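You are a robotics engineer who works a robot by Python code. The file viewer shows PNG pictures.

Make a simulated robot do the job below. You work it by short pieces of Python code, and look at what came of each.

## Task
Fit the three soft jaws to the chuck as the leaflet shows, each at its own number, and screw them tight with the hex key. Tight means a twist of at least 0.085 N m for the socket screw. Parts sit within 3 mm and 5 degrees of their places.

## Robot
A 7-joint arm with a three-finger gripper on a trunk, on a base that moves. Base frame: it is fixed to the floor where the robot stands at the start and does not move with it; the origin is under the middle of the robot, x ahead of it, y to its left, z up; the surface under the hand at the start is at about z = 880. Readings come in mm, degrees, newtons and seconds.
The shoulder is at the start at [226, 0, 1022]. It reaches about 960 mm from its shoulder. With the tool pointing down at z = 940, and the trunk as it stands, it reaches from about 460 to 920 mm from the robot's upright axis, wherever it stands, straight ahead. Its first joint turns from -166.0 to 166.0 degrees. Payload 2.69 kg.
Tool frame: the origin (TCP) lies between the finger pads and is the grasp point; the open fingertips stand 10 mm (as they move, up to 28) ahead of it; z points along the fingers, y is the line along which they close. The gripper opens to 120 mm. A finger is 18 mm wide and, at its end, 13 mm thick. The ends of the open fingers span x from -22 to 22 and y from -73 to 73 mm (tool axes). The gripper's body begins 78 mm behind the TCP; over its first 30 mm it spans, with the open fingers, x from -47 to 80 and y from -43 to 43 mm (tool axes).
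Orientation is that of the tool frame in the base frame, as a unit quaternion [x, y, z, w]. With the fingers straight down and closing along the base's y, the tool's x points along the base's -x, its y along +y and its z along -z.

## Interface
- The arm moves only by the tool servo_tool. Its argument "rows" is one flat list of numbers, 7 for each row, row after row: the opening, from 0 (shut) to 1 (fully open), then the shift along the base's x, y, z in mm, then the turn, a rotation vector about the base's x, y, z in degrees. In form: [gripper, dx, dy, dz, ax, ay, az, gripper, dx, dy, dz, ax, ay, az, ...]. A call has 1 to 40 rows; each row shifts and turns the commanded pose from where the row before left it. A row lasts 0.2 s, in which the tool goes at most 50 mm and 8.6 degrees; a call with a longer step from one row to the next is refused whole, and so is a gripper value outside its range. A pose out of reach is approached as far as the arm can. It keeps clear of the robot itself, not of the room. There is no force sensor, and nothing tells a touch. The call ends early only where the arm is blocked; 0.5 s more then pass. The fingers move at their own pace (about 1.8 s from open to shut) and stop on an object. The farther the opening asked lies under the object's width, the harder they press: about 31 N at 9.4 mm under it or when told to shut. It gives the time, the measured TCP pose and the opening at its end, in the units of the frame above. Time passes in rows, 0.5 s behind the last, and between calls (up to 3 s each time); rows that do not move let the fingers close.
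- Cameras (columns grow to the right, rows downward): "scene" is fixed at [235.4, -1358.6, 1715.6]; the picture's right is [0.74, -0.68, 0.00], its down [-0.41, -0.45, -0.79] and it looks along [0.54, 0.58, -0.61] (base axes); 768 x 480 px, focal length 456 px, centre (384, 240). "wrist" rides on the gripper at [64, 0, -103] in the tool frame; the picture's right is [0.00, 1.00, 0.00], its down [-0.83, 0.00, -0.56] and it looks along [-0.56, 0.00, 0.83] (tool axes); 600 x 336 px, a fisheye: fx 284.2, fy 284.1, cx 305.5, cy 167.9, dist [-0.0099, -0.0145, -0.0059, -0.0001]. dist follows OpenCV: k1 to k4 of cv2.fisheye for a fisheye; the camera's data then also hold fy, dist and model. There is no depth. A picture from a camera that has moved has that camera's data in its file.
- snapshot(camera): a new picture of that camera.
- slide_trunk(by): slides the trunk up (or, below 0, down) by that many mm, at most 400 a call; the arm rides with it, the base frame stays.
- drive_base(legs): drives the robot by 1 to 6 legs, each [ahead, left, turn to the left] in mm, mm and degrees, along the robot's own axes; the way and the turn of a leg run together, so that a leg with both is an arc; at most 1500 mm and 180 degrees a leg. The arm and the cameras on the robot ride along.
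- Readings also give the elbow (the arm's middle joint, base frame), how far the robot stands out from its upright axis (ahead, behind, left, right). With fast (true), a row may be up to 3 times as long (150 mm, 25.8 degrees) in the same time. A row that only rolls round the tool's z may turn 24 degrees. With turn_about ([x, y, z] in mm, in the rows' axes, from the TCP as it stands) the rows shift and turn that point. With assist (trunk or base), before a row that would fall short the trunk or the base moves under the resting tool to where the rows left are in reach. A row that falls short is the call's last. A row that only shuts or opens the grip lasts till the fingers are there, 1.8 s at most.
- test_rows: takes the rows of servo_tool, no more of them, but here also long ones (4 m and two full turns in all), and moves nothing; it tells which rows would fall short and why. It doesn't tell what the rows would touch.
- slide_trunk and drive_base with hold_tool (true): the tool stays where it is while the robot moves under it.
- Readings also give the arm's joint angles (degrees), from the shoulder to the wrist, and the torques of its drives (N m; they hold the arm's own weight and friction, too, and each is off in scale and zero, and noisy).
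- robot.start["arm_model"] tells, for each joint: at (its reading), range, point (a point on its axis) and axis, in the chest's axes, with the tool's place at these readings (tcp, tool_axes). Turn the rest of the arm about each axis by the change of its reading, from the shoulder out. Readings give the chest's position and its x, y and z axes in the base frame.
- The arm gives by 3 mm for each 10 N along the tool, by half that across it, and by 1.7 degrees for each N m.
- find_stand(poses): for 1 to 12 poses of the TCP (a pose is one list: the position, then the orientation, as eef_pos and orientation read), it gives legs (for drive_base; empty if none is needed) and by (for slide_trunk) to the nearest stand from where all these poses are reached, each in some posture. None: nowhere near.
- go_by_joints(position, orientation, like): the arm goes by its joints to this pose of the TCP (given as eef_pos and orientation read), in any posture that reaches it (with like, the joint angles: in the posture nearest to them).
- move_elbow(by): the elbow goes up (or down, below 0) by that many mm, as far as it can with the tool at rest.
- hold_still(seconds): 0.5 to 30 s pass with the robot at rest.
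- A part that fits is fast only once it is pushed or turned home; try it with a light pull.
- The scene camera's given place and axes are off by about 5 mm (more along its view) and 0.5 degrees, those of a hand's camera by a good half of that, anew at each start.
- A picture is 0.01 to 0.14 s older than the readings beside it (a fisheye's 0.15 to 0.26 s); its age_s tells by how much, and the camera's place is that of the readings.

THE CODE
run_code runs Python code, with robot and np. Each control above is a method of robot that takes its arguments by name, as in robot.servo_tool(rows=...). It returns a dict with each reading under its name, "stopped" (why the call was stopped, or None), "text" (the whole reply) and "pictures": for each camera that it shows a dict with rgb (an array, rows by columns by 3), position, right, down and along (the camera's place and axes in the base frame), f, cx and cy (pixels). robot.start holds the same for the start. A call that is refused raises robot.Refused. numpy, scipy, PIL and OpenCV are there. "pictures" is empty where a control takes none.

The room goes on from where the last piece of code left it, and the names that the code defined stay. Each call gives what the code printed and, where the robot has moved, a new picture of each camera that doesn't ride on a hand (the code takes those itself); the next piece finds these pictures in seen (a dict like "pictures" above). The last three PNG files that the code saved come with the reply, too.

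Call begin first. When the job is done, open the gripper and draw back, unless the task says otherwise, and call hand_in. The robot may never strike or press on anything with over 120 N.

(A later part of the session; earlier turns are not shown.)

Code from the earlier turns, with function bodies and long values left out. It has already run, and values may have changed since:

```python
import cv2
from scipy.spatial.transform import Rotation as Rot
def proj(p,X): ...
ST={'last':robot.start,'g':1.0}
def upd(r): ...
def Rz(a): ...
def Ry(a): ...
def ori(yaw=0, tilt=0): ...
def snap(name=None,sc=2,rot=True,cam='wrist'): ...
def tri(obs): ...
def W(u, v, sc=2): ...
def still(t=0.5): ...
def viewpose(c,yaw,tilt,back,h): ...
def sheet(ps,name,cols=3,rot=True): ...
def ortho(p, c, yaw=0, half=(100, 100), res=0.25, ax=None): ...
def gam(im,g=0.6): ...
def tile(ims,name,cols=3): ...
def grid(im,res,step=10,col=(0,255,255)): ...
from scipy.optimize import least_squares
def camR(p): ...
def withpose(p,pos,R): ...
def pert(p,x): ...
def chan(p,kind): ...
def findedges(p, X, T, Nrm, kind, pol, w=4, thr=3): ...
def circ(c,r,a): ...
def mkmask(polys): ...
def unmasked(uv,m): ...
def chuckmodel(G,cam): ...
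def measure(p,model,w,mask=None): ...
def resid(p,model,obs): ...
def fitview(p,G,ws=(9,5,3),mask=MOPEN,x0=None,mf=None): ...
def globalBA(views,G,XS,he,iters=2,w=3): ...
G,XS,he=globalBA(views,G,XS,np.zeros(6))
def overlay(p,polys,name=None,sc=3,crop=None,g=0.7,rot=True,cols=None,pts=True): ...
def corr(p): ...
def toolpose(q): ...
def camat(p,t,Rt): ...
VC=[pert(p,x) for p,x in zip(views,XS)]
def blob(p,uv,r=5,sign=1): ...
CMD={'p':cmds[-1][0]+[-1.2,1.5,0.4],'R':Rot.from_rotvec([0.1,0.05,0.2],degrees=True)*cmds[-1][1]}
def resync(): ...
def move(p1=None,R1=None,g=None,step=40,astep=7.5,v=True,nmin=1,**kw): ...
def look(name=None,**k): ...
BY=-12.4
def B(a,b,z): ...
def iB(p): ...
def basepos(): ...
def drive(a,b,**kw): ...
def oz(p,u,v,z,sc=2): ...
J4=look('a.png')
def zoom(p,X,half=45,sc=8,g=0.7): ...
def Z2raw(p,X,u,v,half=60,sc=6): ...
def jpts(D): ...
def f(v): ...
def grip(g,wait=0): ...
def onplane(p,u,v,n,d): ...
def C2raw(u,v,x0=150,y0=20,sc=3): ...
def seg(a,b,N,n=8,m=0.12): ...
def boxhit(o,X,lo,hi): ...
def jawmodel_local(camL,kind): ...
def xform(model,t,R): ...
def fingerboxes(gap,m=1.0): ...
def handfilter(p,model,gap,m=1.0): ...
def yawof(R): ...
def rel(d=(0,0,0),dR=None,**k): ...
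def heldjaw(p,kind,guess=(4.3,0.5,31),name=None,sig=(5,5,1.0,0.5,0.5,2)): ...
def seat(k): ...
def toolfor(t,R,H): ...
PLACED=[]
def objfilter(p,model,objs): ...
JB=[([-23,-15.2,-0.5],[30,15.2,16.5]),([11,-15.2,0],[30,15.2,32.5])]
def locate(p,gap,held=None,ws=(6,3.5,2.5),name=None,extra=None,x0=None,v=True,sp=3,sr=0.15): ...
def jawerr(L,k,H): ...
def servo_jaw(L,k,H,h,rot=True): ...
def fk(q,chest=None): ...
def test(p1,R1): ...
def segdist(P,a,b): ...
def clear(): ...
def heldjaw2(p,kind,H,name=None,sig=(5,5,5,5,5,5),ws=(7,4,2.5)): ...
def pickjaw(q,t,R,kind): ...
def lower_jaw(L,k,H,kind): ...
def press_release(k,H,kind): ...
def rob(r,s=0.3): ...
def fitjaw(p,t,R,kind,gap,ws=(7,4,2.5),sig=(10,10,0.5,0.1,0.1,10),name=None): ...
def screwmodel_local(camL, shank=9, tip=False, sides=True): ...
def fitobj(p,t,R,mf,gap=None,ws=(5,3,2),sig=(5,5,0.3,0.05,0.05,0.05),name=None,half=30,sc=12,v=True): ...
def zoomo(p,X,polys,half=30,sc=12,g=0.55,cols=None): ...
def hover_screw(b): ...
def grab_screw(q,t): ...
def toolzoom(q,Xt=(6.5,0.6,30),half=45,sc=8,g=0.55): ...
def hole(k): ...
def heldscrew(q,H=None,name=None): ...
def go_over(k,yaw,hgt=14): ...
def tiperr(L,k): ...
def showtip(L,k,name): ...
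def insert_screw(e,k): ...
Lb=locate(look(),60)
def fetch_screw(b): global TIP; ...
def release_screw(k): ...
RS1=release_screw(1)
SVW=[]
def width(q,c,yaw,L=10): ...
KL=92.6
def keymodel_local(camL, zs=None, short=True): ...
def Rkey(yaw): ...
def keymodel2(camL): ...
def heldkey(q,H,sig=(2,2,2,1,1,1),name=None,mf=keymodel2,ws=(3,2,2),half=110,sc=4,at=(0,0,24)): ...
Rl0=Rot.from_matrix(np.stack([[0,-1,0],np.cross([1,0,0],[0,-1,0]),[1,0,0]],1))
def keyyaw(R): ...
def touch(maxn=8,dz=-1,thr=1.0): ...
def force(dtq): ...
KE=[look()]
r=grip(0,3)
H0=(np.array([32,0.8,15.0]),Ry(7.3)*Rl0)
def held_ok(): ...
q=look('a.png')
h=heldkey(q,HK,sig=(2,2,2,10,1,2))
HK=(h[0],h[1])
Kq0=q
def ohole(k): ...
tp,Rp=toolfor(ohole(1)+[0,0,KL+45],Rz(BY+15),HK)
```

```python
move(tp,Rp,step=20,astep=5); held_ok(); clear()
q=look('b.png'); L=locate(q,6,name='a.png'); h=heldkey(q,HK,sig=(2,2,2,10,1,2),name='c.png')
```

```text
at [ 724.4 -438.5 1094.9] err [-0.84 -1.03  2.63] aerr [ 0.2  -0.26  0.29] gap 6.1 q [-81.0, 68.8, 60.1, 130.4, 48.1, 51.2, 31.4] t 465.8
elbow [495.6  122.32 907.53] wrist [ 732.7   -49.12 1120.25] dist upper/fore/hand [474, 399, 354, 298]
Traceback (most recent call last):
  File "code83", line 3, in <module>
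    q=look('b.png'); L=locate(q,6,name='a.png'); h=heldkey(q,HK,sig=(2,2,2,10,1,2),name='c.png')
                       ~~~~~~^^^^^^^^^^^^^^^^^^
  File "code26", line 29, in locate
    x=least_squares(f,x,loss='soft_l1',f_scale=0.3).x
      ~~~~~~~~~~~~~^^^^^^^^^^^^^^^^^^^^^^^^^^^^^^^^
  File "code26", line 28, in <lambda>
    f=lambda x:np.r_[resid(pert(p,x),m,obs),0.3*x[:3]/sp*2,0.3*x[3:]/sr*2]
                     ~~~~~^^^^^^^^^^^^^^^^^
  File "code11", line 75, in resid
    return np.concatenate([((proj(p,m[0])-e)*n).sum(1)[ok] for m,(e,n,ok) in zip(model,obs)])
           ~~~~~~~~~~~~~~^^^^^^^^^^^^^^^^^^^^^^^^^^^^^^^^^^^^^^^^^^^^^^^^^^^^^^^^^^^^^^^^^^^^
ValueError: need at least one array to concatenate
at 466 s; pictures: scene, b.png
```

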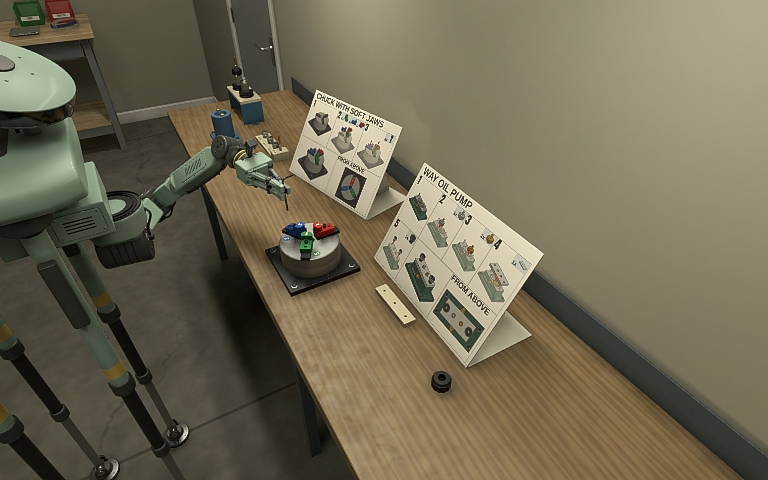

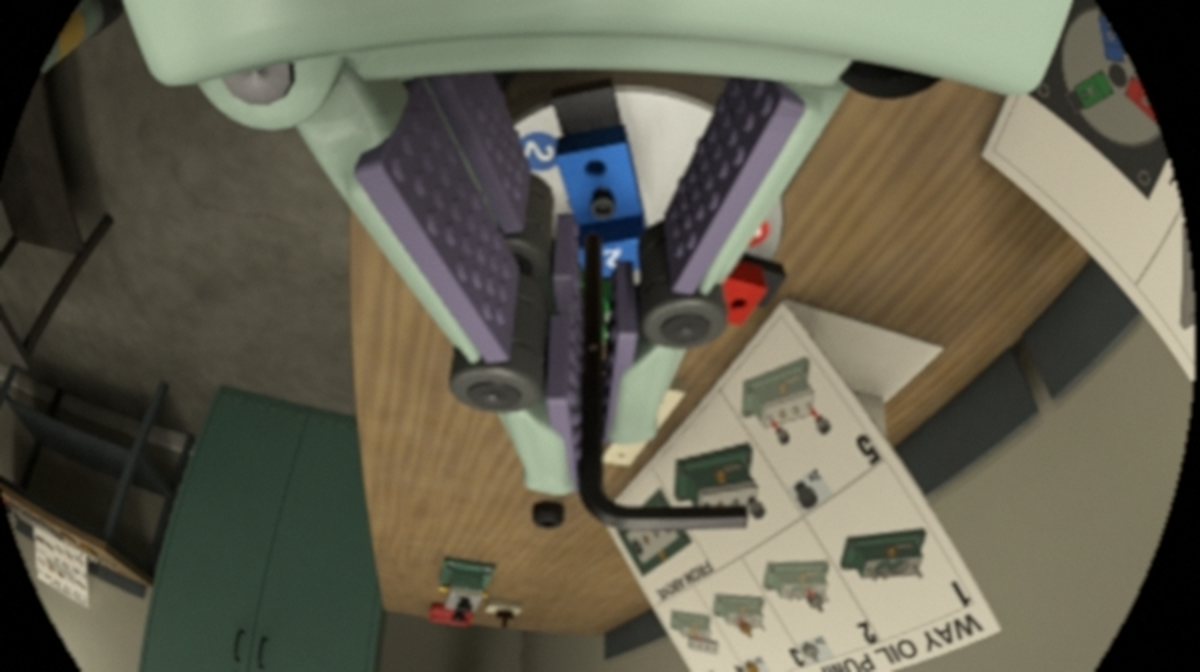

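```python
def mkmask2(polys,d=5):
    m=np.zeros((672,1200),np.uint8)
    for q_ in polys: cv2.fillPoly(m,[np.array(q_,np.int32)],1)
    return cv2.dilate(m[::-1,::-1][::2,::2].copy(),np.ones((d,d),np.uint8))>0
HAND6=[[(0,0),(1200,0),(1200,90),(0,90)],[(200,90),(290,125),(450,365),(455,400),(505,415),(525,492),(582,490),(578,213),(556,213),(552,200),(530,168),(497,72)],
 [(735,78),(845,85),(790,175),(722,268),(730,330),(688,352),(655,440),(606,442),(612,262),(640,258),(642,228),(662,215)]]
MK1=mkmask2(HAND6+[[(583,232),(603,232),(603,505),(750,505),(750,530),(580,530)]])
JOFF={k:np.array([0.2,0,0.3]) for k in range(3)}
def jawsmodel(q,ks=(0,1,2)):
    out=[]
    for k,kind in PLACED:
        if k not in ks: continue
        ts,Rs=seat(k); t=ts+Rs.apply(JOFF[k]); ml=jawmodel_local(Rs.inv().apply(q['position']-t),kind)
        ml=[m for m in ml if not (m[5]=='tap' and abs(m[0][:,0].mean())<3)]
        objs=[(*seat(j),JB) for j in range(3) if j!=k]+[(*seat(j),[([-5.5,-5.5,15],[5.5,5.5,26])]) for j in range(3)]
        out+=objfilter(q,xform(ml,t,Rs),objs)
    return out
def locate2(p,mask,ws=(5,3,2.5),name=None,v=True,sp=1.0,sr=0.1,ks=(0,1,2),crop=(100,30,500,336),sc=3):
    x=np.zeros(6)
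    for w in ws:
        q=pert(p,x); objs=[(*seat(k),JB+[([-6,-6,15],[6,6,27])]) for k,_ in PLACED]
        m=objfilter(q,chuckmodel(G,q['position']),objs)+jawsmodel(q,ks)
        m=[tuple(a[i][unmasked(proj(q,a[0]),mask)] for i in range(3))+a[3:] for a in m]; m=[a for a in m if len(a[0])]
        obs=measure(q,m,w,mask)
        wt=np.concatenate([np.full(o[2].sum(),1.0 if a[5] in('rim','lab','side','bore') else 0.5) for a,o in zip(m,obs)])
        x=least_squares(lambda x:np.r_[0.7*wt*rob(resid(pert(p,x),m,obs),0.2),x[:3]/sp,x[3:]/sr],x).x
    q=pert(p,x); r=resid(q,m,obs); q['tool']=toolpose(q)
    if v: print('locate dx',x,'med',np.median(np.abs(r)).round(2),len(r))
    if name: overlay(q,[a[0] for a in m],name,sc=sc,crop=crop)
    return q
r=upd(robot.move_elbow(by=90)); print(r['stopped'],r['joint angles'],r['eef_pos'],r['finger_gap']); clear()
def keyerr(L,H,target):
    tt,Rt=L['tool']; tip=tt+Rt.apply(H[0]+H[1].apply([0,0,-KL])); ax=(Rt*H[1]).apply([0,0,1]); e=tip-target
    print('tip err bench',iB(e),'lean',np.degrees(iB(ax)[:2])); return e
q=look(); L=locate2(q,MK1,name='a.png',crop=(200,30,420,200),sc=5); e=keyerr(L,HK,ohole(1)); print(L['tool'][0]-CMD['p'])
tile([toolzoom(x,(0,0,24),110,3) for x in (KE[-1],Kq0,q)],'b.png',3)
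```

```text
None [-88.5, 84.2, 70.2, 130.4, 26.7, 40.7, 50.8] [723.5, -437.5, 1093.2] 6.1
elbow [455.75 147.15 998.7 ] wrist [ 735.17  -48.16 1119.63] dist upper/fore/hand [524, 440, 351, 296]
locate dx [ 0.67  0.73 -0.26 -0.02 -0.1   0.  ] med 0.39 108
tip err bench [-0.79  0.74 45.57] lean [-0.2  -0.05]
[-0.88  0.88  0.58]
at 468 s; pictures: scene, a.png, b.png
```

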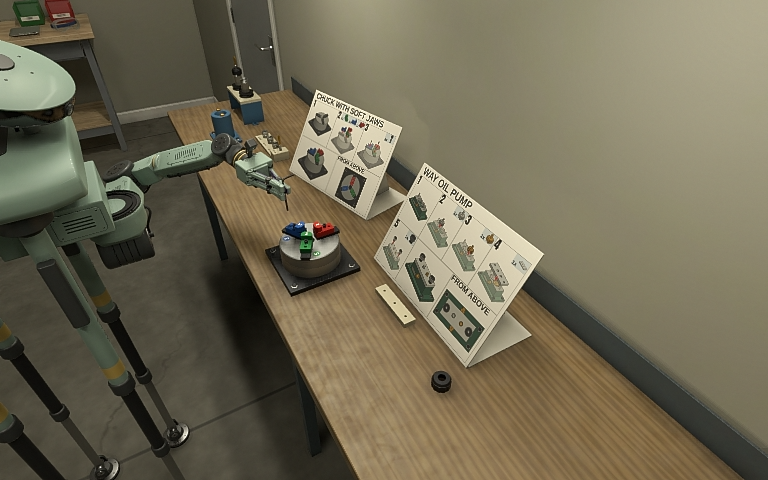

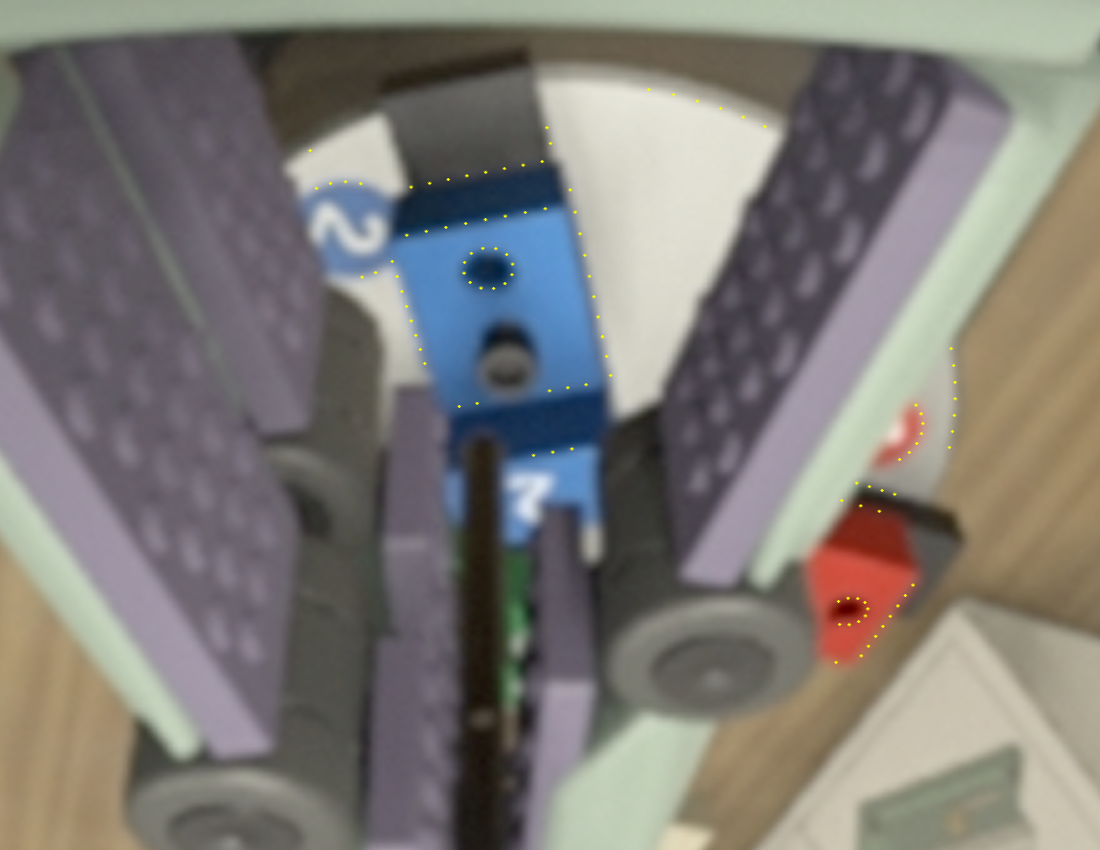

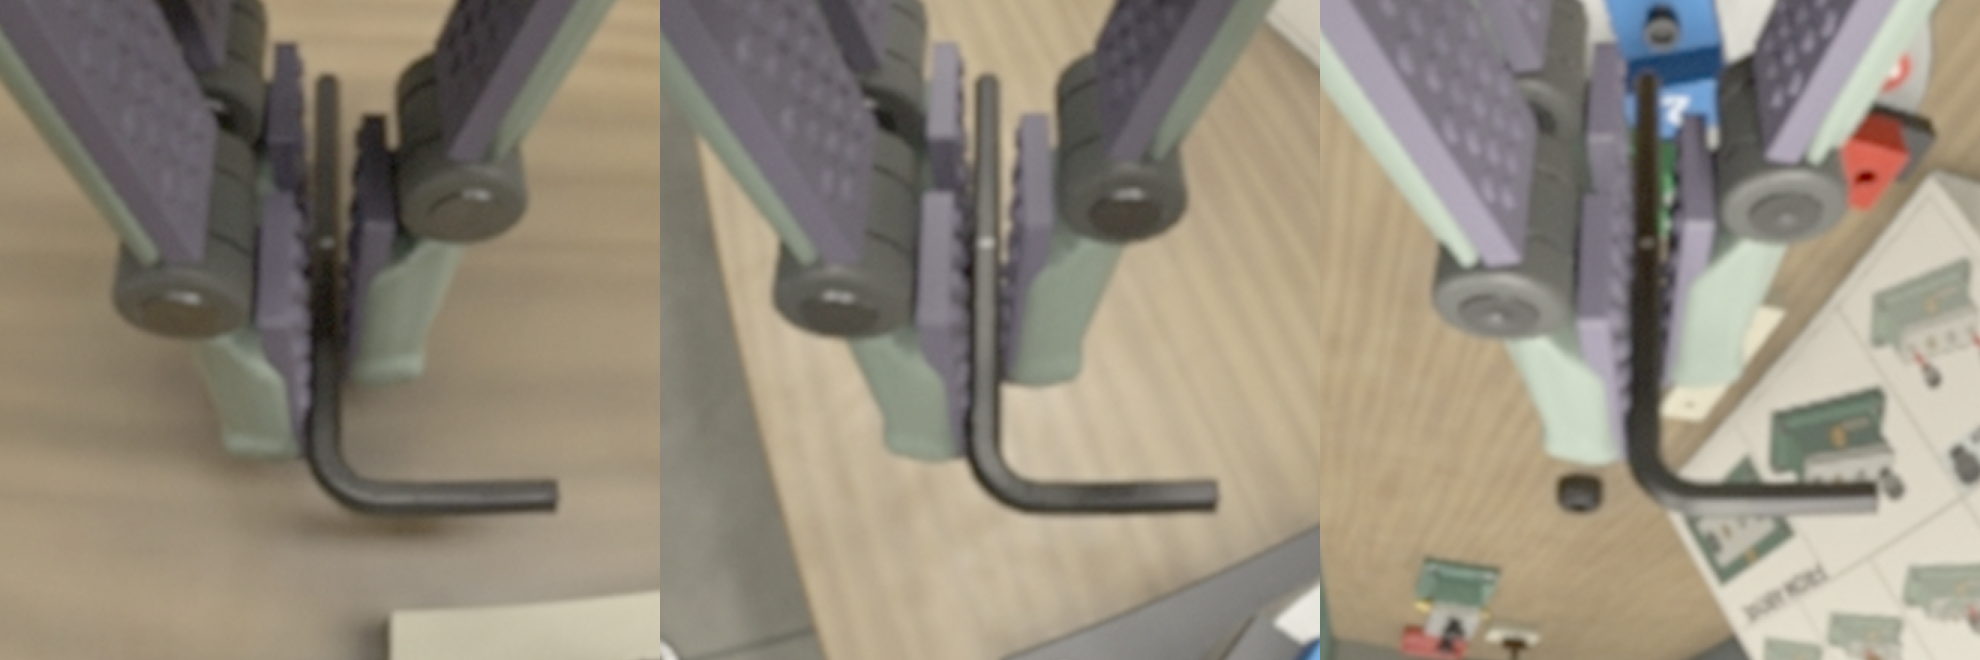

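```python
def mkkey(corner,tip,short):
    z=np.array(corner,float)-tip; z/=np.linalg.norm(z); x=np.array(short,float); x-=z*(x@z); x/=np.linalg.norm(x)
    return (np.array(tip)+KL*z,Rot.from_matrix(np.stack([x,np.cross(z,x),z],1)))
HK=mkkey([31.0,1.3,16.8],np.array([-60.8,0.43,28.3]),[0,-1,0.01])
def servo_key(L,H,target,h,gain=1.0,rot=False,step=6):
    tt,Rt=L['tool']; tl=H[0]+H[1].apply([0,0,-KL]); e=tt+Rt.apply(tl)-target; d=np.array([-gain*e[0],-gain*e[1],h-e[2]])
    if rot:
        ax=(Rt*H[1]).apply([0,0,1]); dR=Rot.from_rotvec(np.cross(ax,[0,0,1])); d=d+Rt.apply(tl)-(dR*Rt).apply(tl); return rel(d,dR,step=step,v=False)
    return rel(d,step=step,v=False)
def showkey(L,H,target,r=3.8,half=25,sc=16):
    tt,Rt=L['tool']; tip=tt+Rt.apply(H[0]+H[1].apply([0,0,-KL]))
    return zoomo(L,target,[circ(target,r,np.arange(0,360,20.))[0],circ(tip,2.7,np.arange(0,360,30.))[0]],half,sc,cols=[(255,255,0),(255,0,255)])
T=ohole(1)
servo_key(L,HK,T,12,rot=True); La=locate2(look(),MK1,ks=(1,)); keyerr(La,HK,T); clear()
servo_key(La,HK,T,3); L=locate2(look(),MK1,ks=(1,),name='b.png',crop=(200,30,420,200),sc=5); keyerr(L,HK,T)
tile([showkey(x,HK,T) for x in (La,L)],'a.png',2)
```

```text
locate dx [ 0.06  0.82 -0.48 -0.02 -0.08 -0.02] med 0.31 73
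tip err bench [-0.06  0.51 11.64] lean [-0.01 -0.19]
elbow [452.88 146.11 982.94] wrist [ 737.06  -50.94 1089.1 ] dist upper/fore/hand [524, 434, 336, 279]
locate dx [ 0.36 -0.09 -0.46 -0.03 -0.06  0.02] med 0.14 57
tip err bench [ 0.48 -0.15  3.2 ] lean [ 0.06 -0.23]
at 471 s; pictures: scene, b.png, a.png
```

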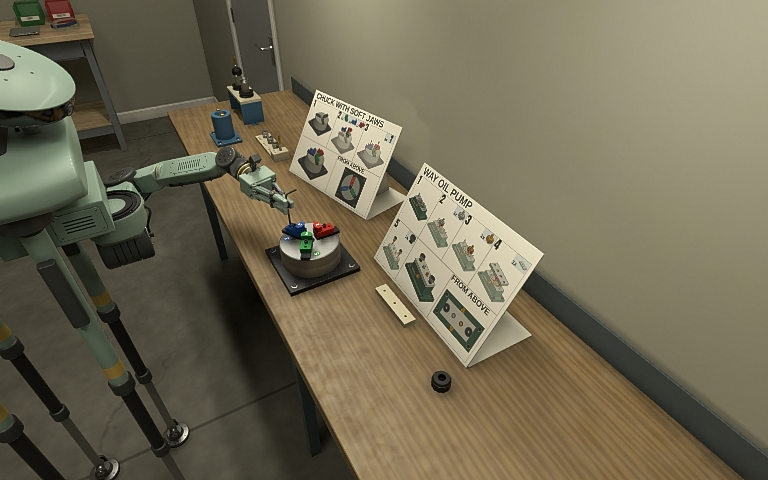

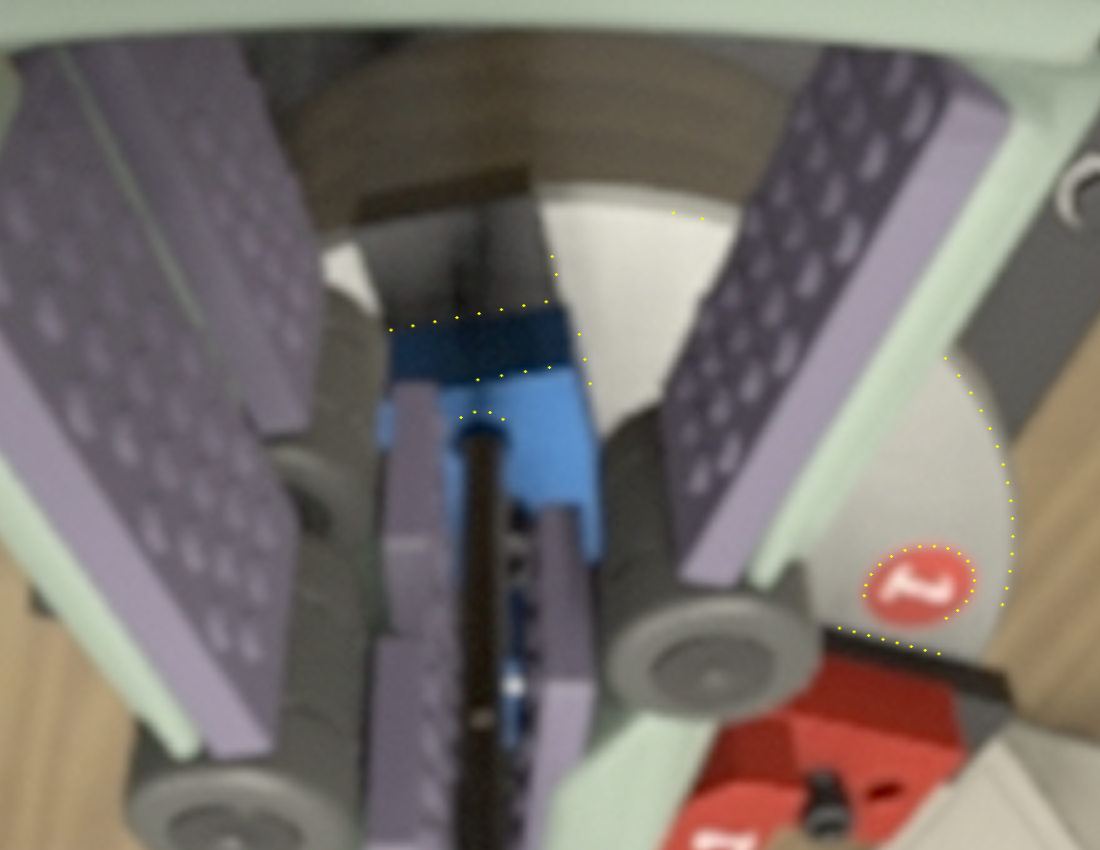

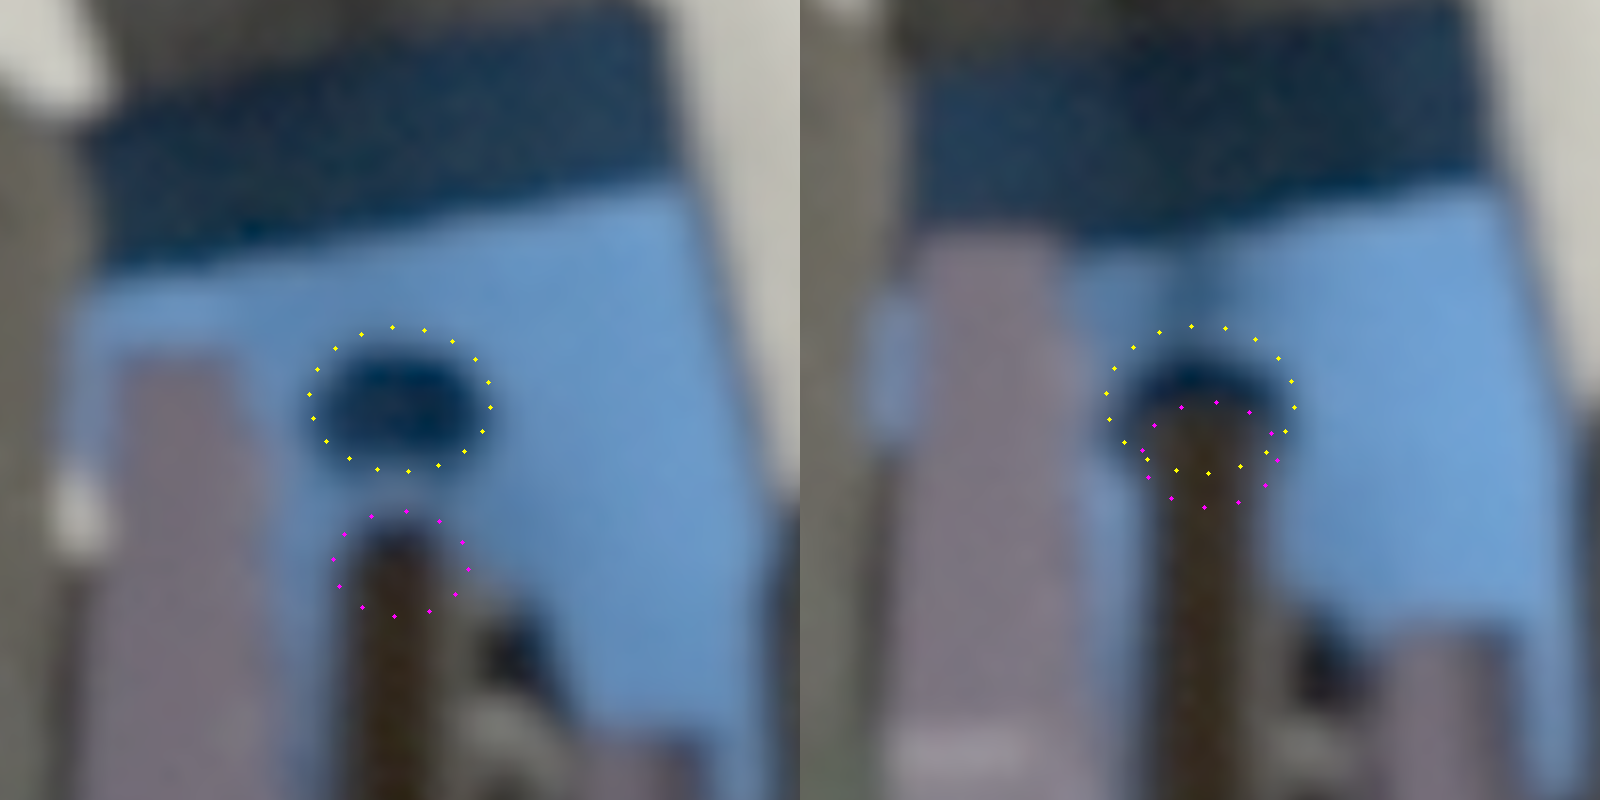

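```python
servo_key(L,HK,T,1.5,gain=0.7); L=locate2(look(),MK1,ks=(1,)); e=keyerr(L,HK,T); z0=CMD['p'][2]-e[2]
hit=touch(maxn=12,dz=-1,thr=0.9); print('commanded depth',CMD['p'][2]-z0)
L=locate2(look(),MK1,ks=(1,)); e=keyerr(L,HK,T); print(L['gap'])
tile([showkey(L,HK,T,half=40,sc=10),cv2.resize(toolzoom(L,(0,0,24),100,4),(800,800))],'a.png',2)
```

```text
locate dx [-0.09  0.91 -0.84  0.02 -0.04  0.04] med 0.16 57
tip err bench [ 0.47 -0.06  1.95] lean [ 0.08 -0.26]
1046.7 1048.1 [-0.47 -0.46  0.12  0.27] Fz 0.1
1045.7 1045.4 [ 0.31 -0.48  0.12 -0.23] Fz -0.0
1044.7 1044.9 [-0.56 -0.03  1.    0.57] Fz 2.6
1043.7 1044.9 [-0.45 -0.24  1.62  0.34] Fz 4.0
commanded depth -2.05185713128958
locate dx [ 0.24  0.41 -0.94  0.02 -0.03  0.07] med 0.2 56
tip err bench [ 0.22  0.24 -1.39] lean [-0.06 -0.04]
6.1
at 476 s; pictures: scene, a.png
```

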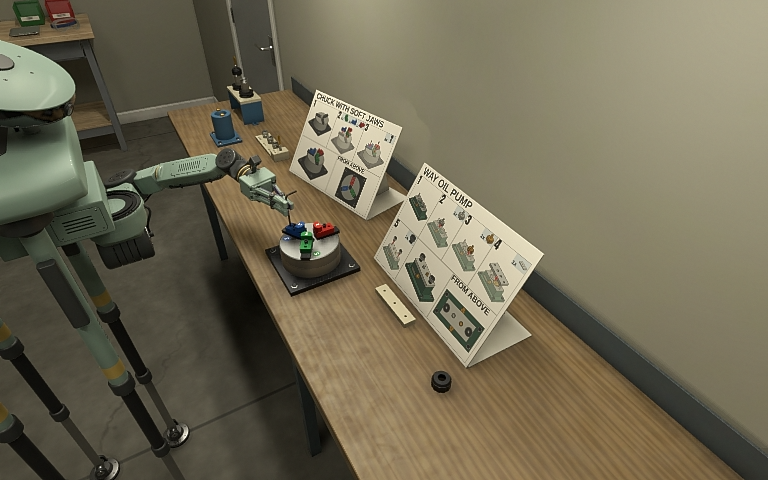

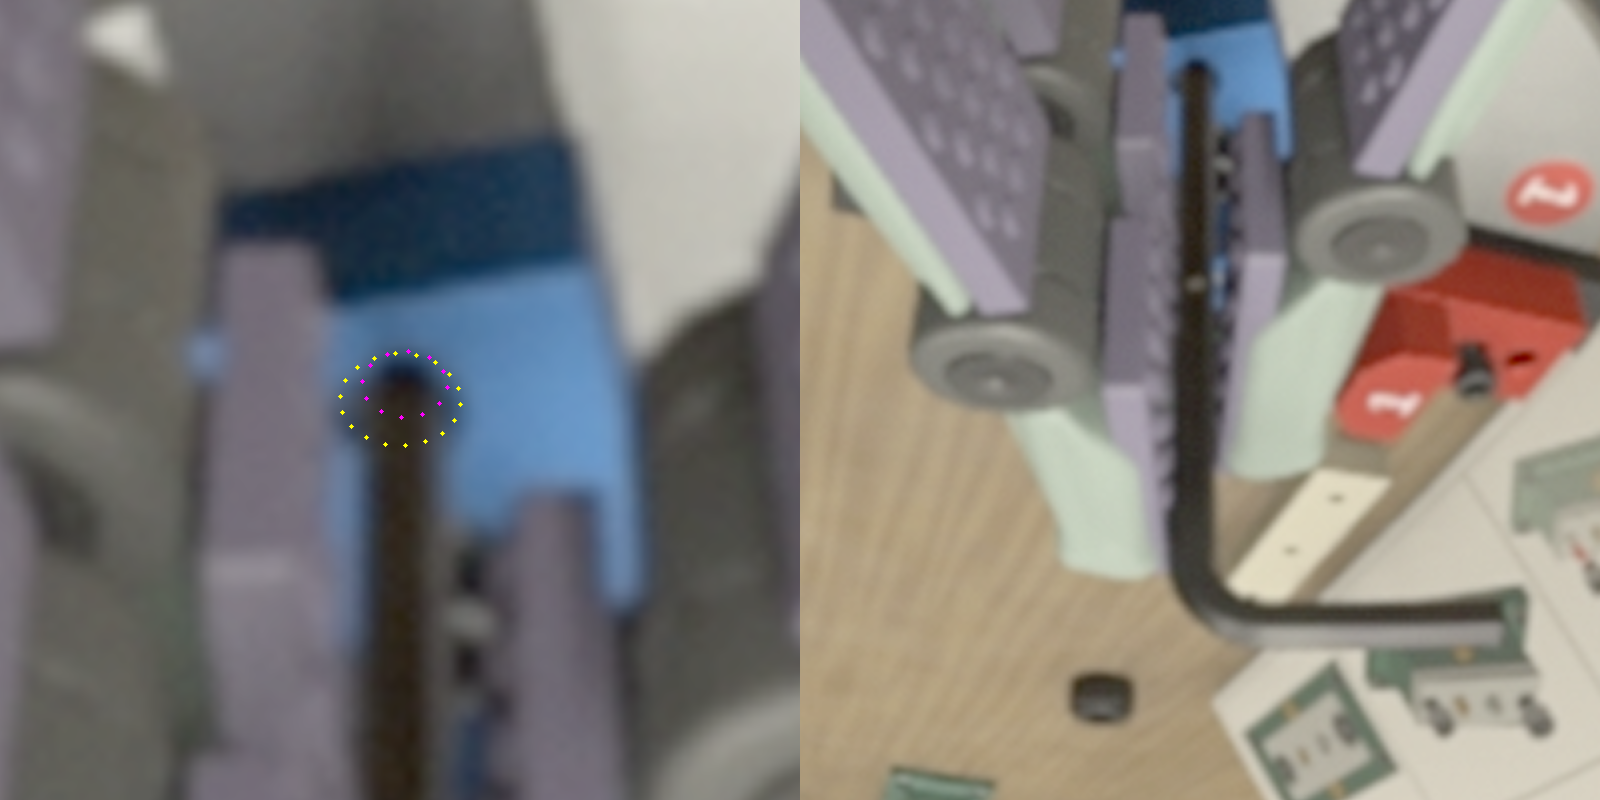

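```python
def wrench(dtq,pt=None):
    P,A=fk(ST['last']['joint angles']); pt=P[7] if pt is None else pt
    J=np.array([np.cross(A[i],(pt-P[i])/1000) for i in range(7)]); w=1/np.array([.3,.3,.25,.25,.08,.08,.03])
    return np.linalg.lstsq(J*w[:,None],-dtq*w,rcond=None)[0]
def tq(n=2): return np.mean([still(0.5)['joint torques'] for i in range(n)],0)
t1=tq(3); rel([0,0,2.5],v=False); t0=tq(3); print(t1-t0,iB(wrench(t1-t0,T)))
ims=[grid(gam(ortho(x,c,0,half=(7,7),res=0.025),0.55),0.025,1) for x,c in [(Lb,ohole(2)),(SVW[2],ohole(2)),(RS1[1],ohole(1)),(J4,B(0,0,0)+np.array([833.3,-1256.6,895.4])+Rz(43.0).apply([-13.2,0,0])),(VC[8],np.array([G['cx'],G['cy'],G['z']])+Rz(G['yaw']).apply([59.4,0,16.7])),(VC[6],np.array([G['cx'],G['cy'],G['z']])+Rz(G['yaw']+240).apply([59.4,0,16.7]))]]
tile(ims,'a.png',3)
```

```text
[-0.07  0.47  1.37  0.18  0.45  0.6  -0.04] [ 0.5  -0.39  3.48]
at 479 s; pictures: scene, a.png
```

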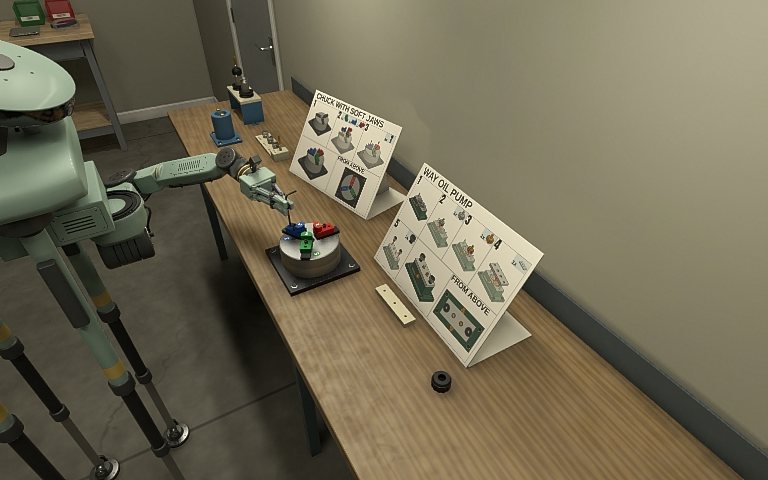

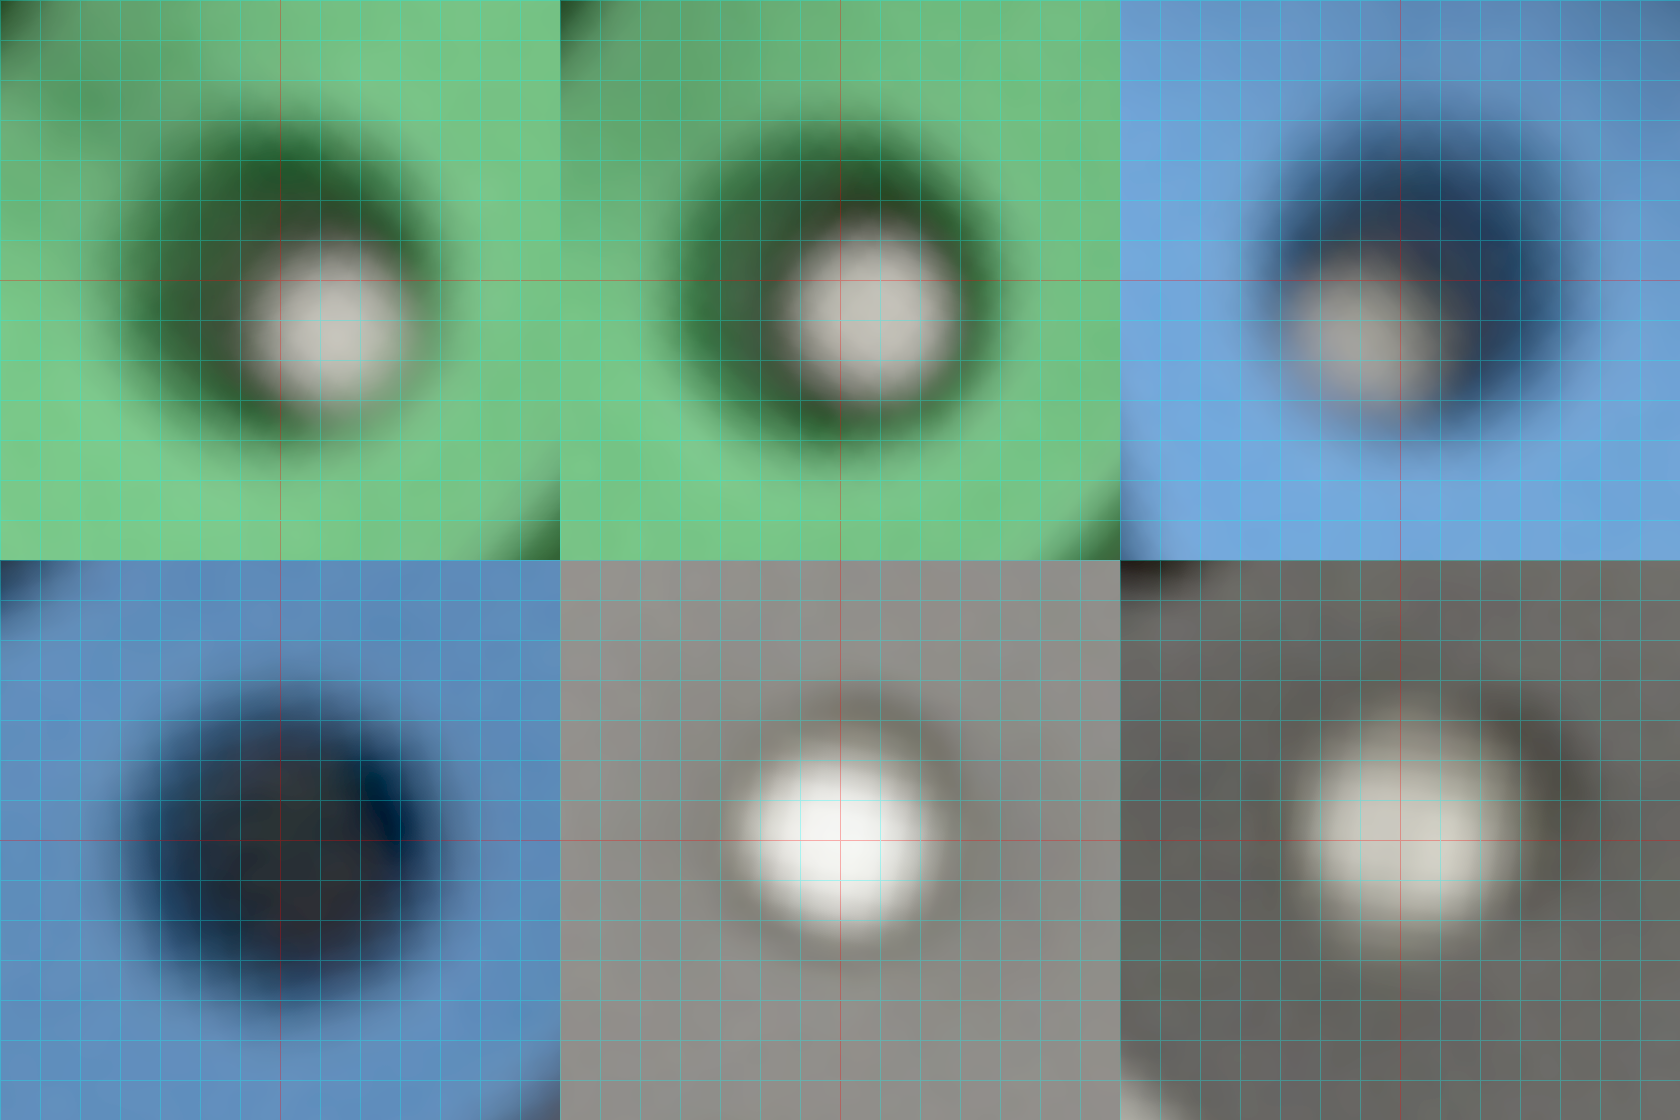

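```python
HK=mkkey([31.9,1.3,13.8],np.array([-59.7,0.43,27.2]),[0,-1,0.01]); print(HK[0],HK[1].apply([0,0,1]))
L=locate2(look(),MK1,ks=(1,)); e=keyerr(L,HK,T)
servo_key(L,HK,T,1.5,gain=1.0,rot=True); L=locate2(look(),MK1,ks=(1,)); e=keyerr(L,HK,T)
if np.hypot(*e[:2])>0.4: servo_key(L,HK,T,1.2,gain=0.8); L=locate2(look(),MK1,ks=(1,)); e=keyerr(L,HK,T)
z0=CMD['p'][2]-e[2]; t0=tq(2)
hit=touch(maxn=12,dz=-1,thr=0.9); print('commanded depth',CMD['p'][2]-z0, iB(wrench(tq(3)-t0,T)))
L=locate2(look(),MK1,ks=(1,)); e=keyerr(L,HK,T); print(L['gap'])
tile([showkey(L,HK,T,half=40,sc=10),cv2.resize(toolzoom(L,(0,0,24),100,4),(800,800))],'a.png',2)
```

```text
[31.92  1.3  13.8 ] [ 0.99  0.01 -0.14]
locate dx [ 0.38  0.78 -0.51  0.01 -0.04  0.06] med 0.16 55
tip err bench [-0.02  1.    0.4 ] lean [-0.35  0.92]
locate dx [-0.38 -0.06 -0.44 -0.02 -0.04  0.03] med 0.2 58
tip err bench [0.22 0.15 2.31] lean [-0.11  0.21]
1046.6 1048.1 [-0.51 -0.25  0.06  0.2 ] Fz 0.1
1045.6 1045.9 [-0.35 -0.3   0.12  0.3 ] Fz 0.2
1044.6 1045.8 [-0.33 -0.11  0.24  0.34] Fz 0.8
1043.6 1045.8 [-0.32 -0.11  0.73  0.2 ] Fz 1.9
1042.6 1042.7 [-0.25  0.58 -0.21  0.23] Fz -0.1
1041.6 1042.3 [-0.51 -0.25  0.01  0.26] Fz -0.0
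1040.6 1041.1 [-0.35 -0.27  0.07  0.51] Fz 0.1
1039.6 1040.4 [-0.43 -0.52  0.11  0.45] Fz 0.1
1038.6 1039.5 [-0.43 -0.4   0.16  0.48] Fz 0.3
1037.6 1039.5 [0.01 0.43 0.02 0.35] Fz 0.3
1036.6 1038.0 [ 0.27  0.82  0.67 -0.14] Fz 2.0
1035.6 1037.8 [-1.17  0.27  2.56 -0.54] Fz 6.5
commanded depth -9.688289727925167 [-0.35 -1.39  6.47]
locate dx [ 0.38 -0.03 -0.58  0.01 -0.01  0.05] med 0.12 51
tip err bench [ 0.04 -0.53 -8.09] lean [-0.14  0.66]
6.1
at 490 s; pictures: scene, a.png
```

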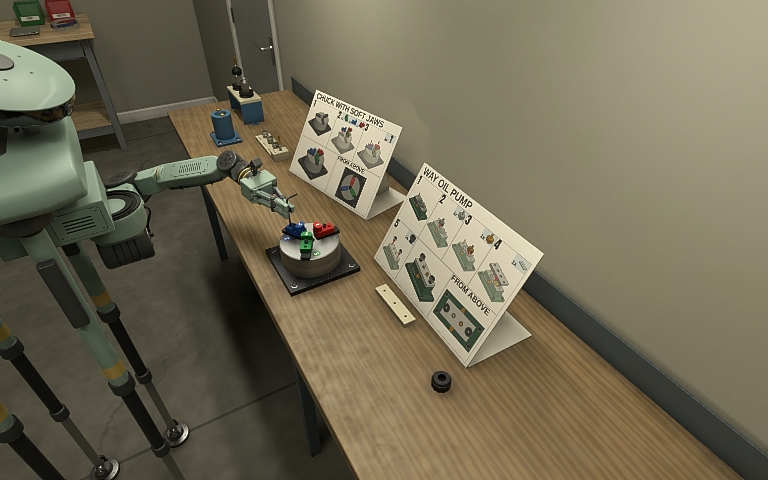

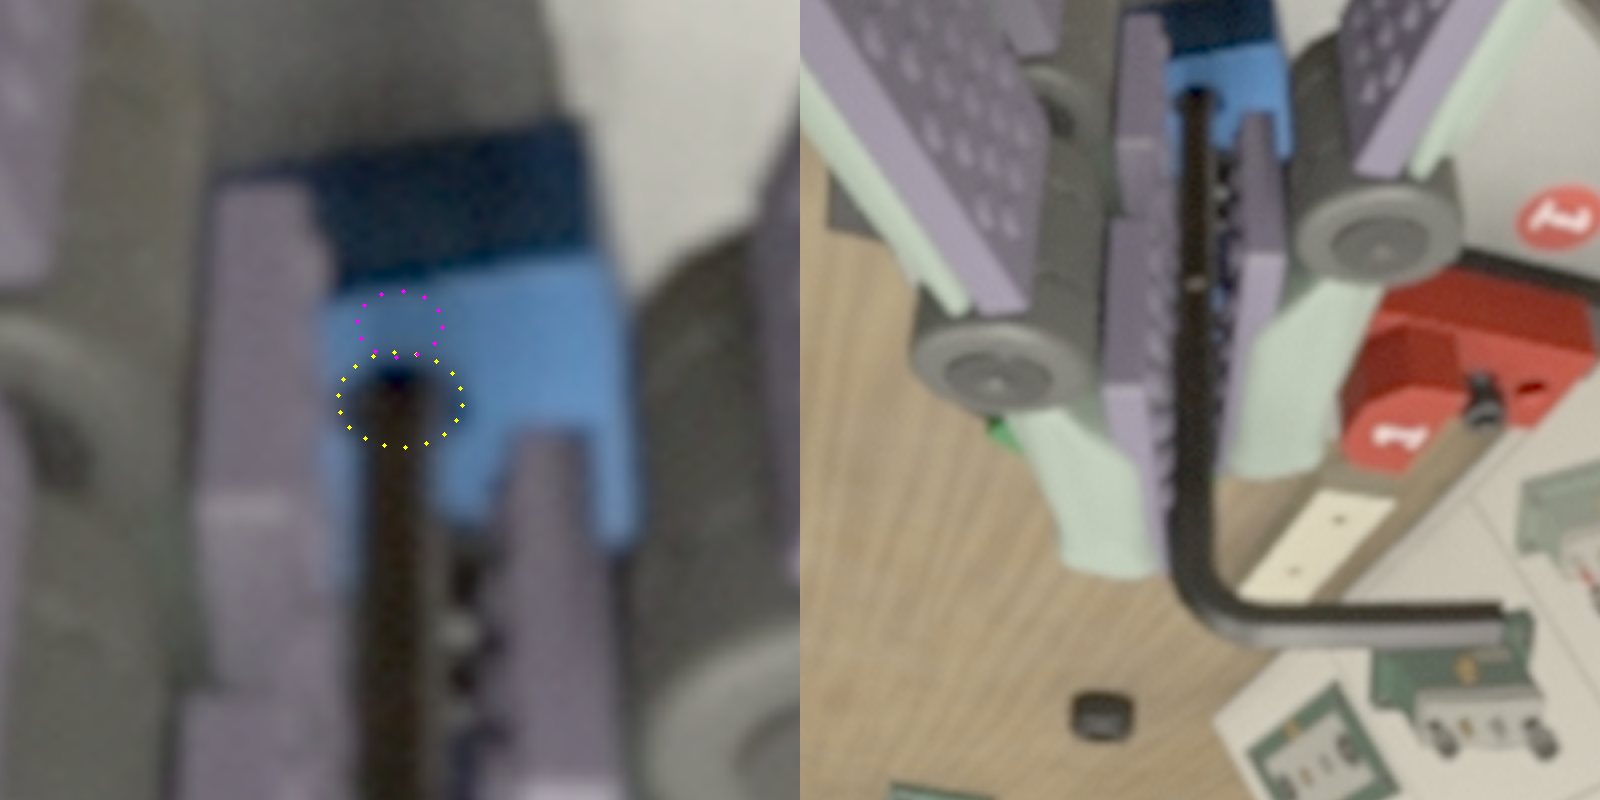

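```python
rel([0,0,1.3],v=False); STAND=dict(cmd=(CMD['p'].copy(),CMD['R']),L=locate2(look(),MK1,ks=(1,)),HK=HK)
KF=[STAND['L']]
for g in (11,16,22):
    grip(g/120); still(1.0); KF.append(look())
tile([toolzoom(x,(0,0,24),110,4) for x in KF],'a.png',2)
```

```text
locate dx [-0.16 -0.11 -0.51  0.01  0.01  0.07] med 0.13 51
at 498 s; pictures: scene, a.png
```

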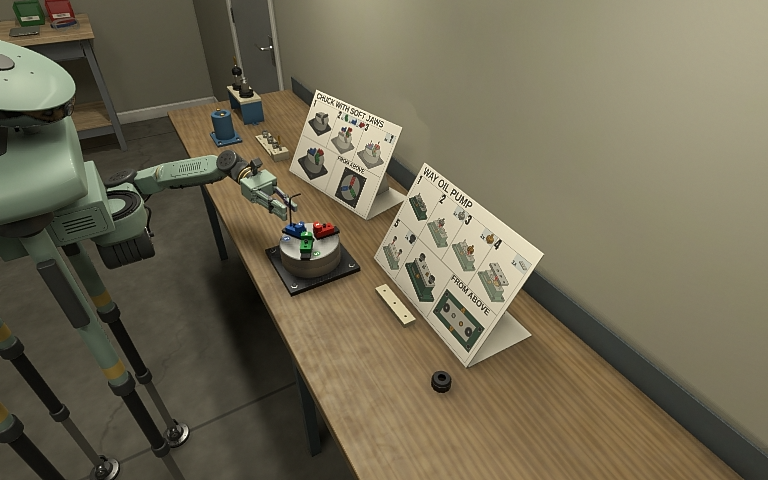

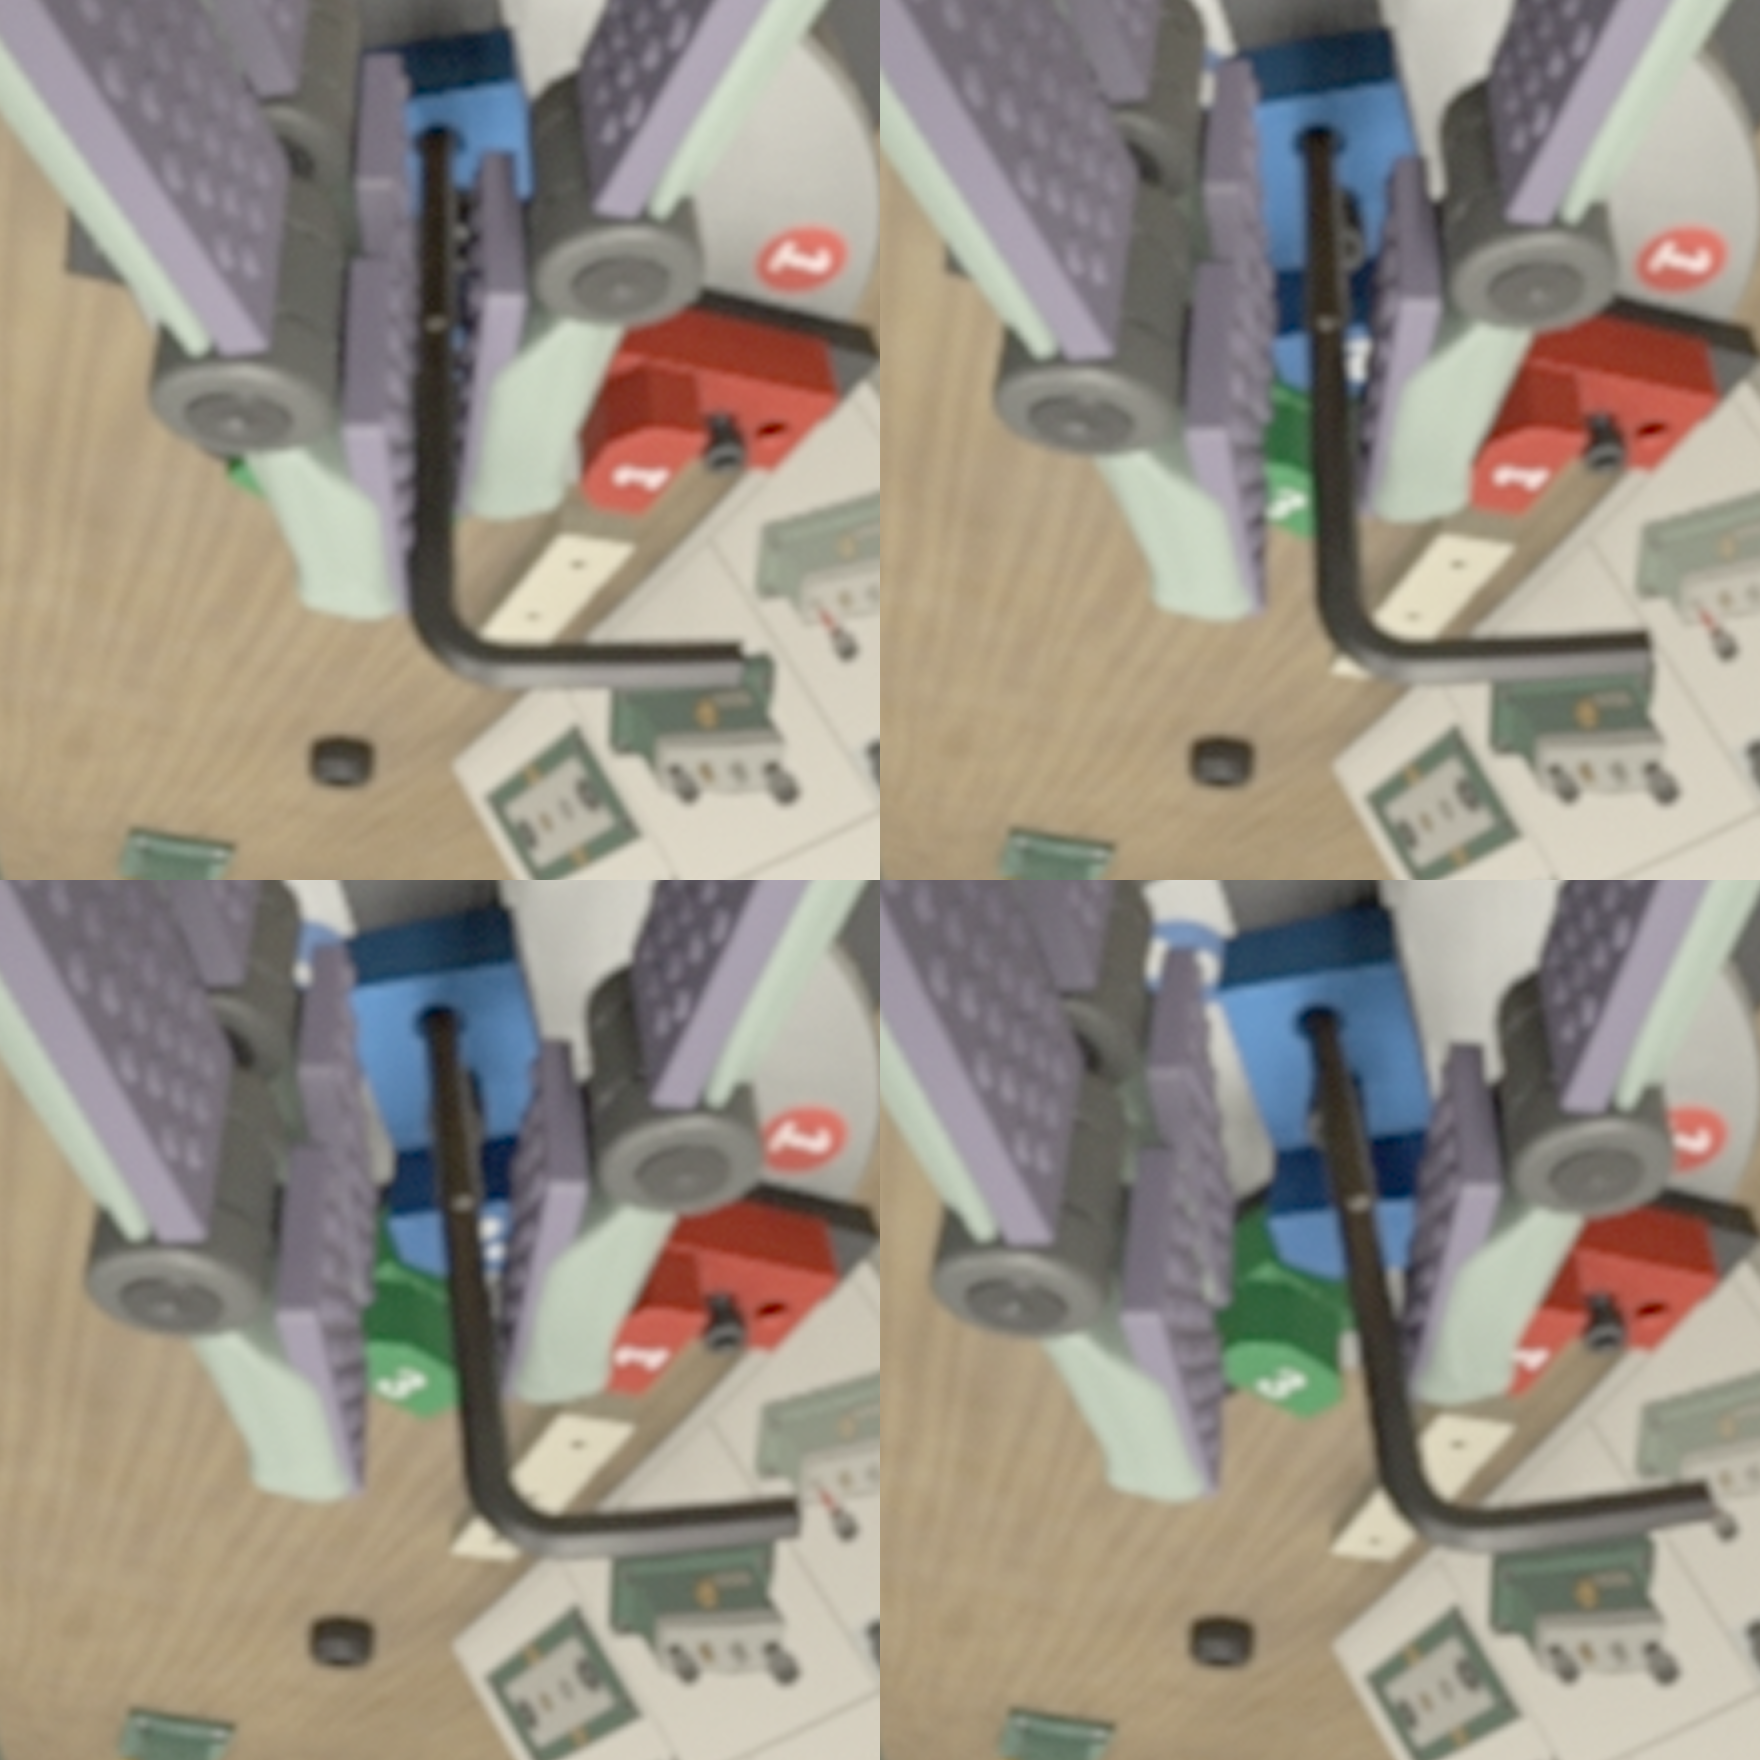

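```python
KG=[]
for g in (26,30,34):
    grip(g/120); still(1.0); KG.append(look())
tile([toolzoom(x,(0,-10,24),110,3) for x in KG],'a.png',3)
```

```text
at 504 s; pictures: scene, a.png
```

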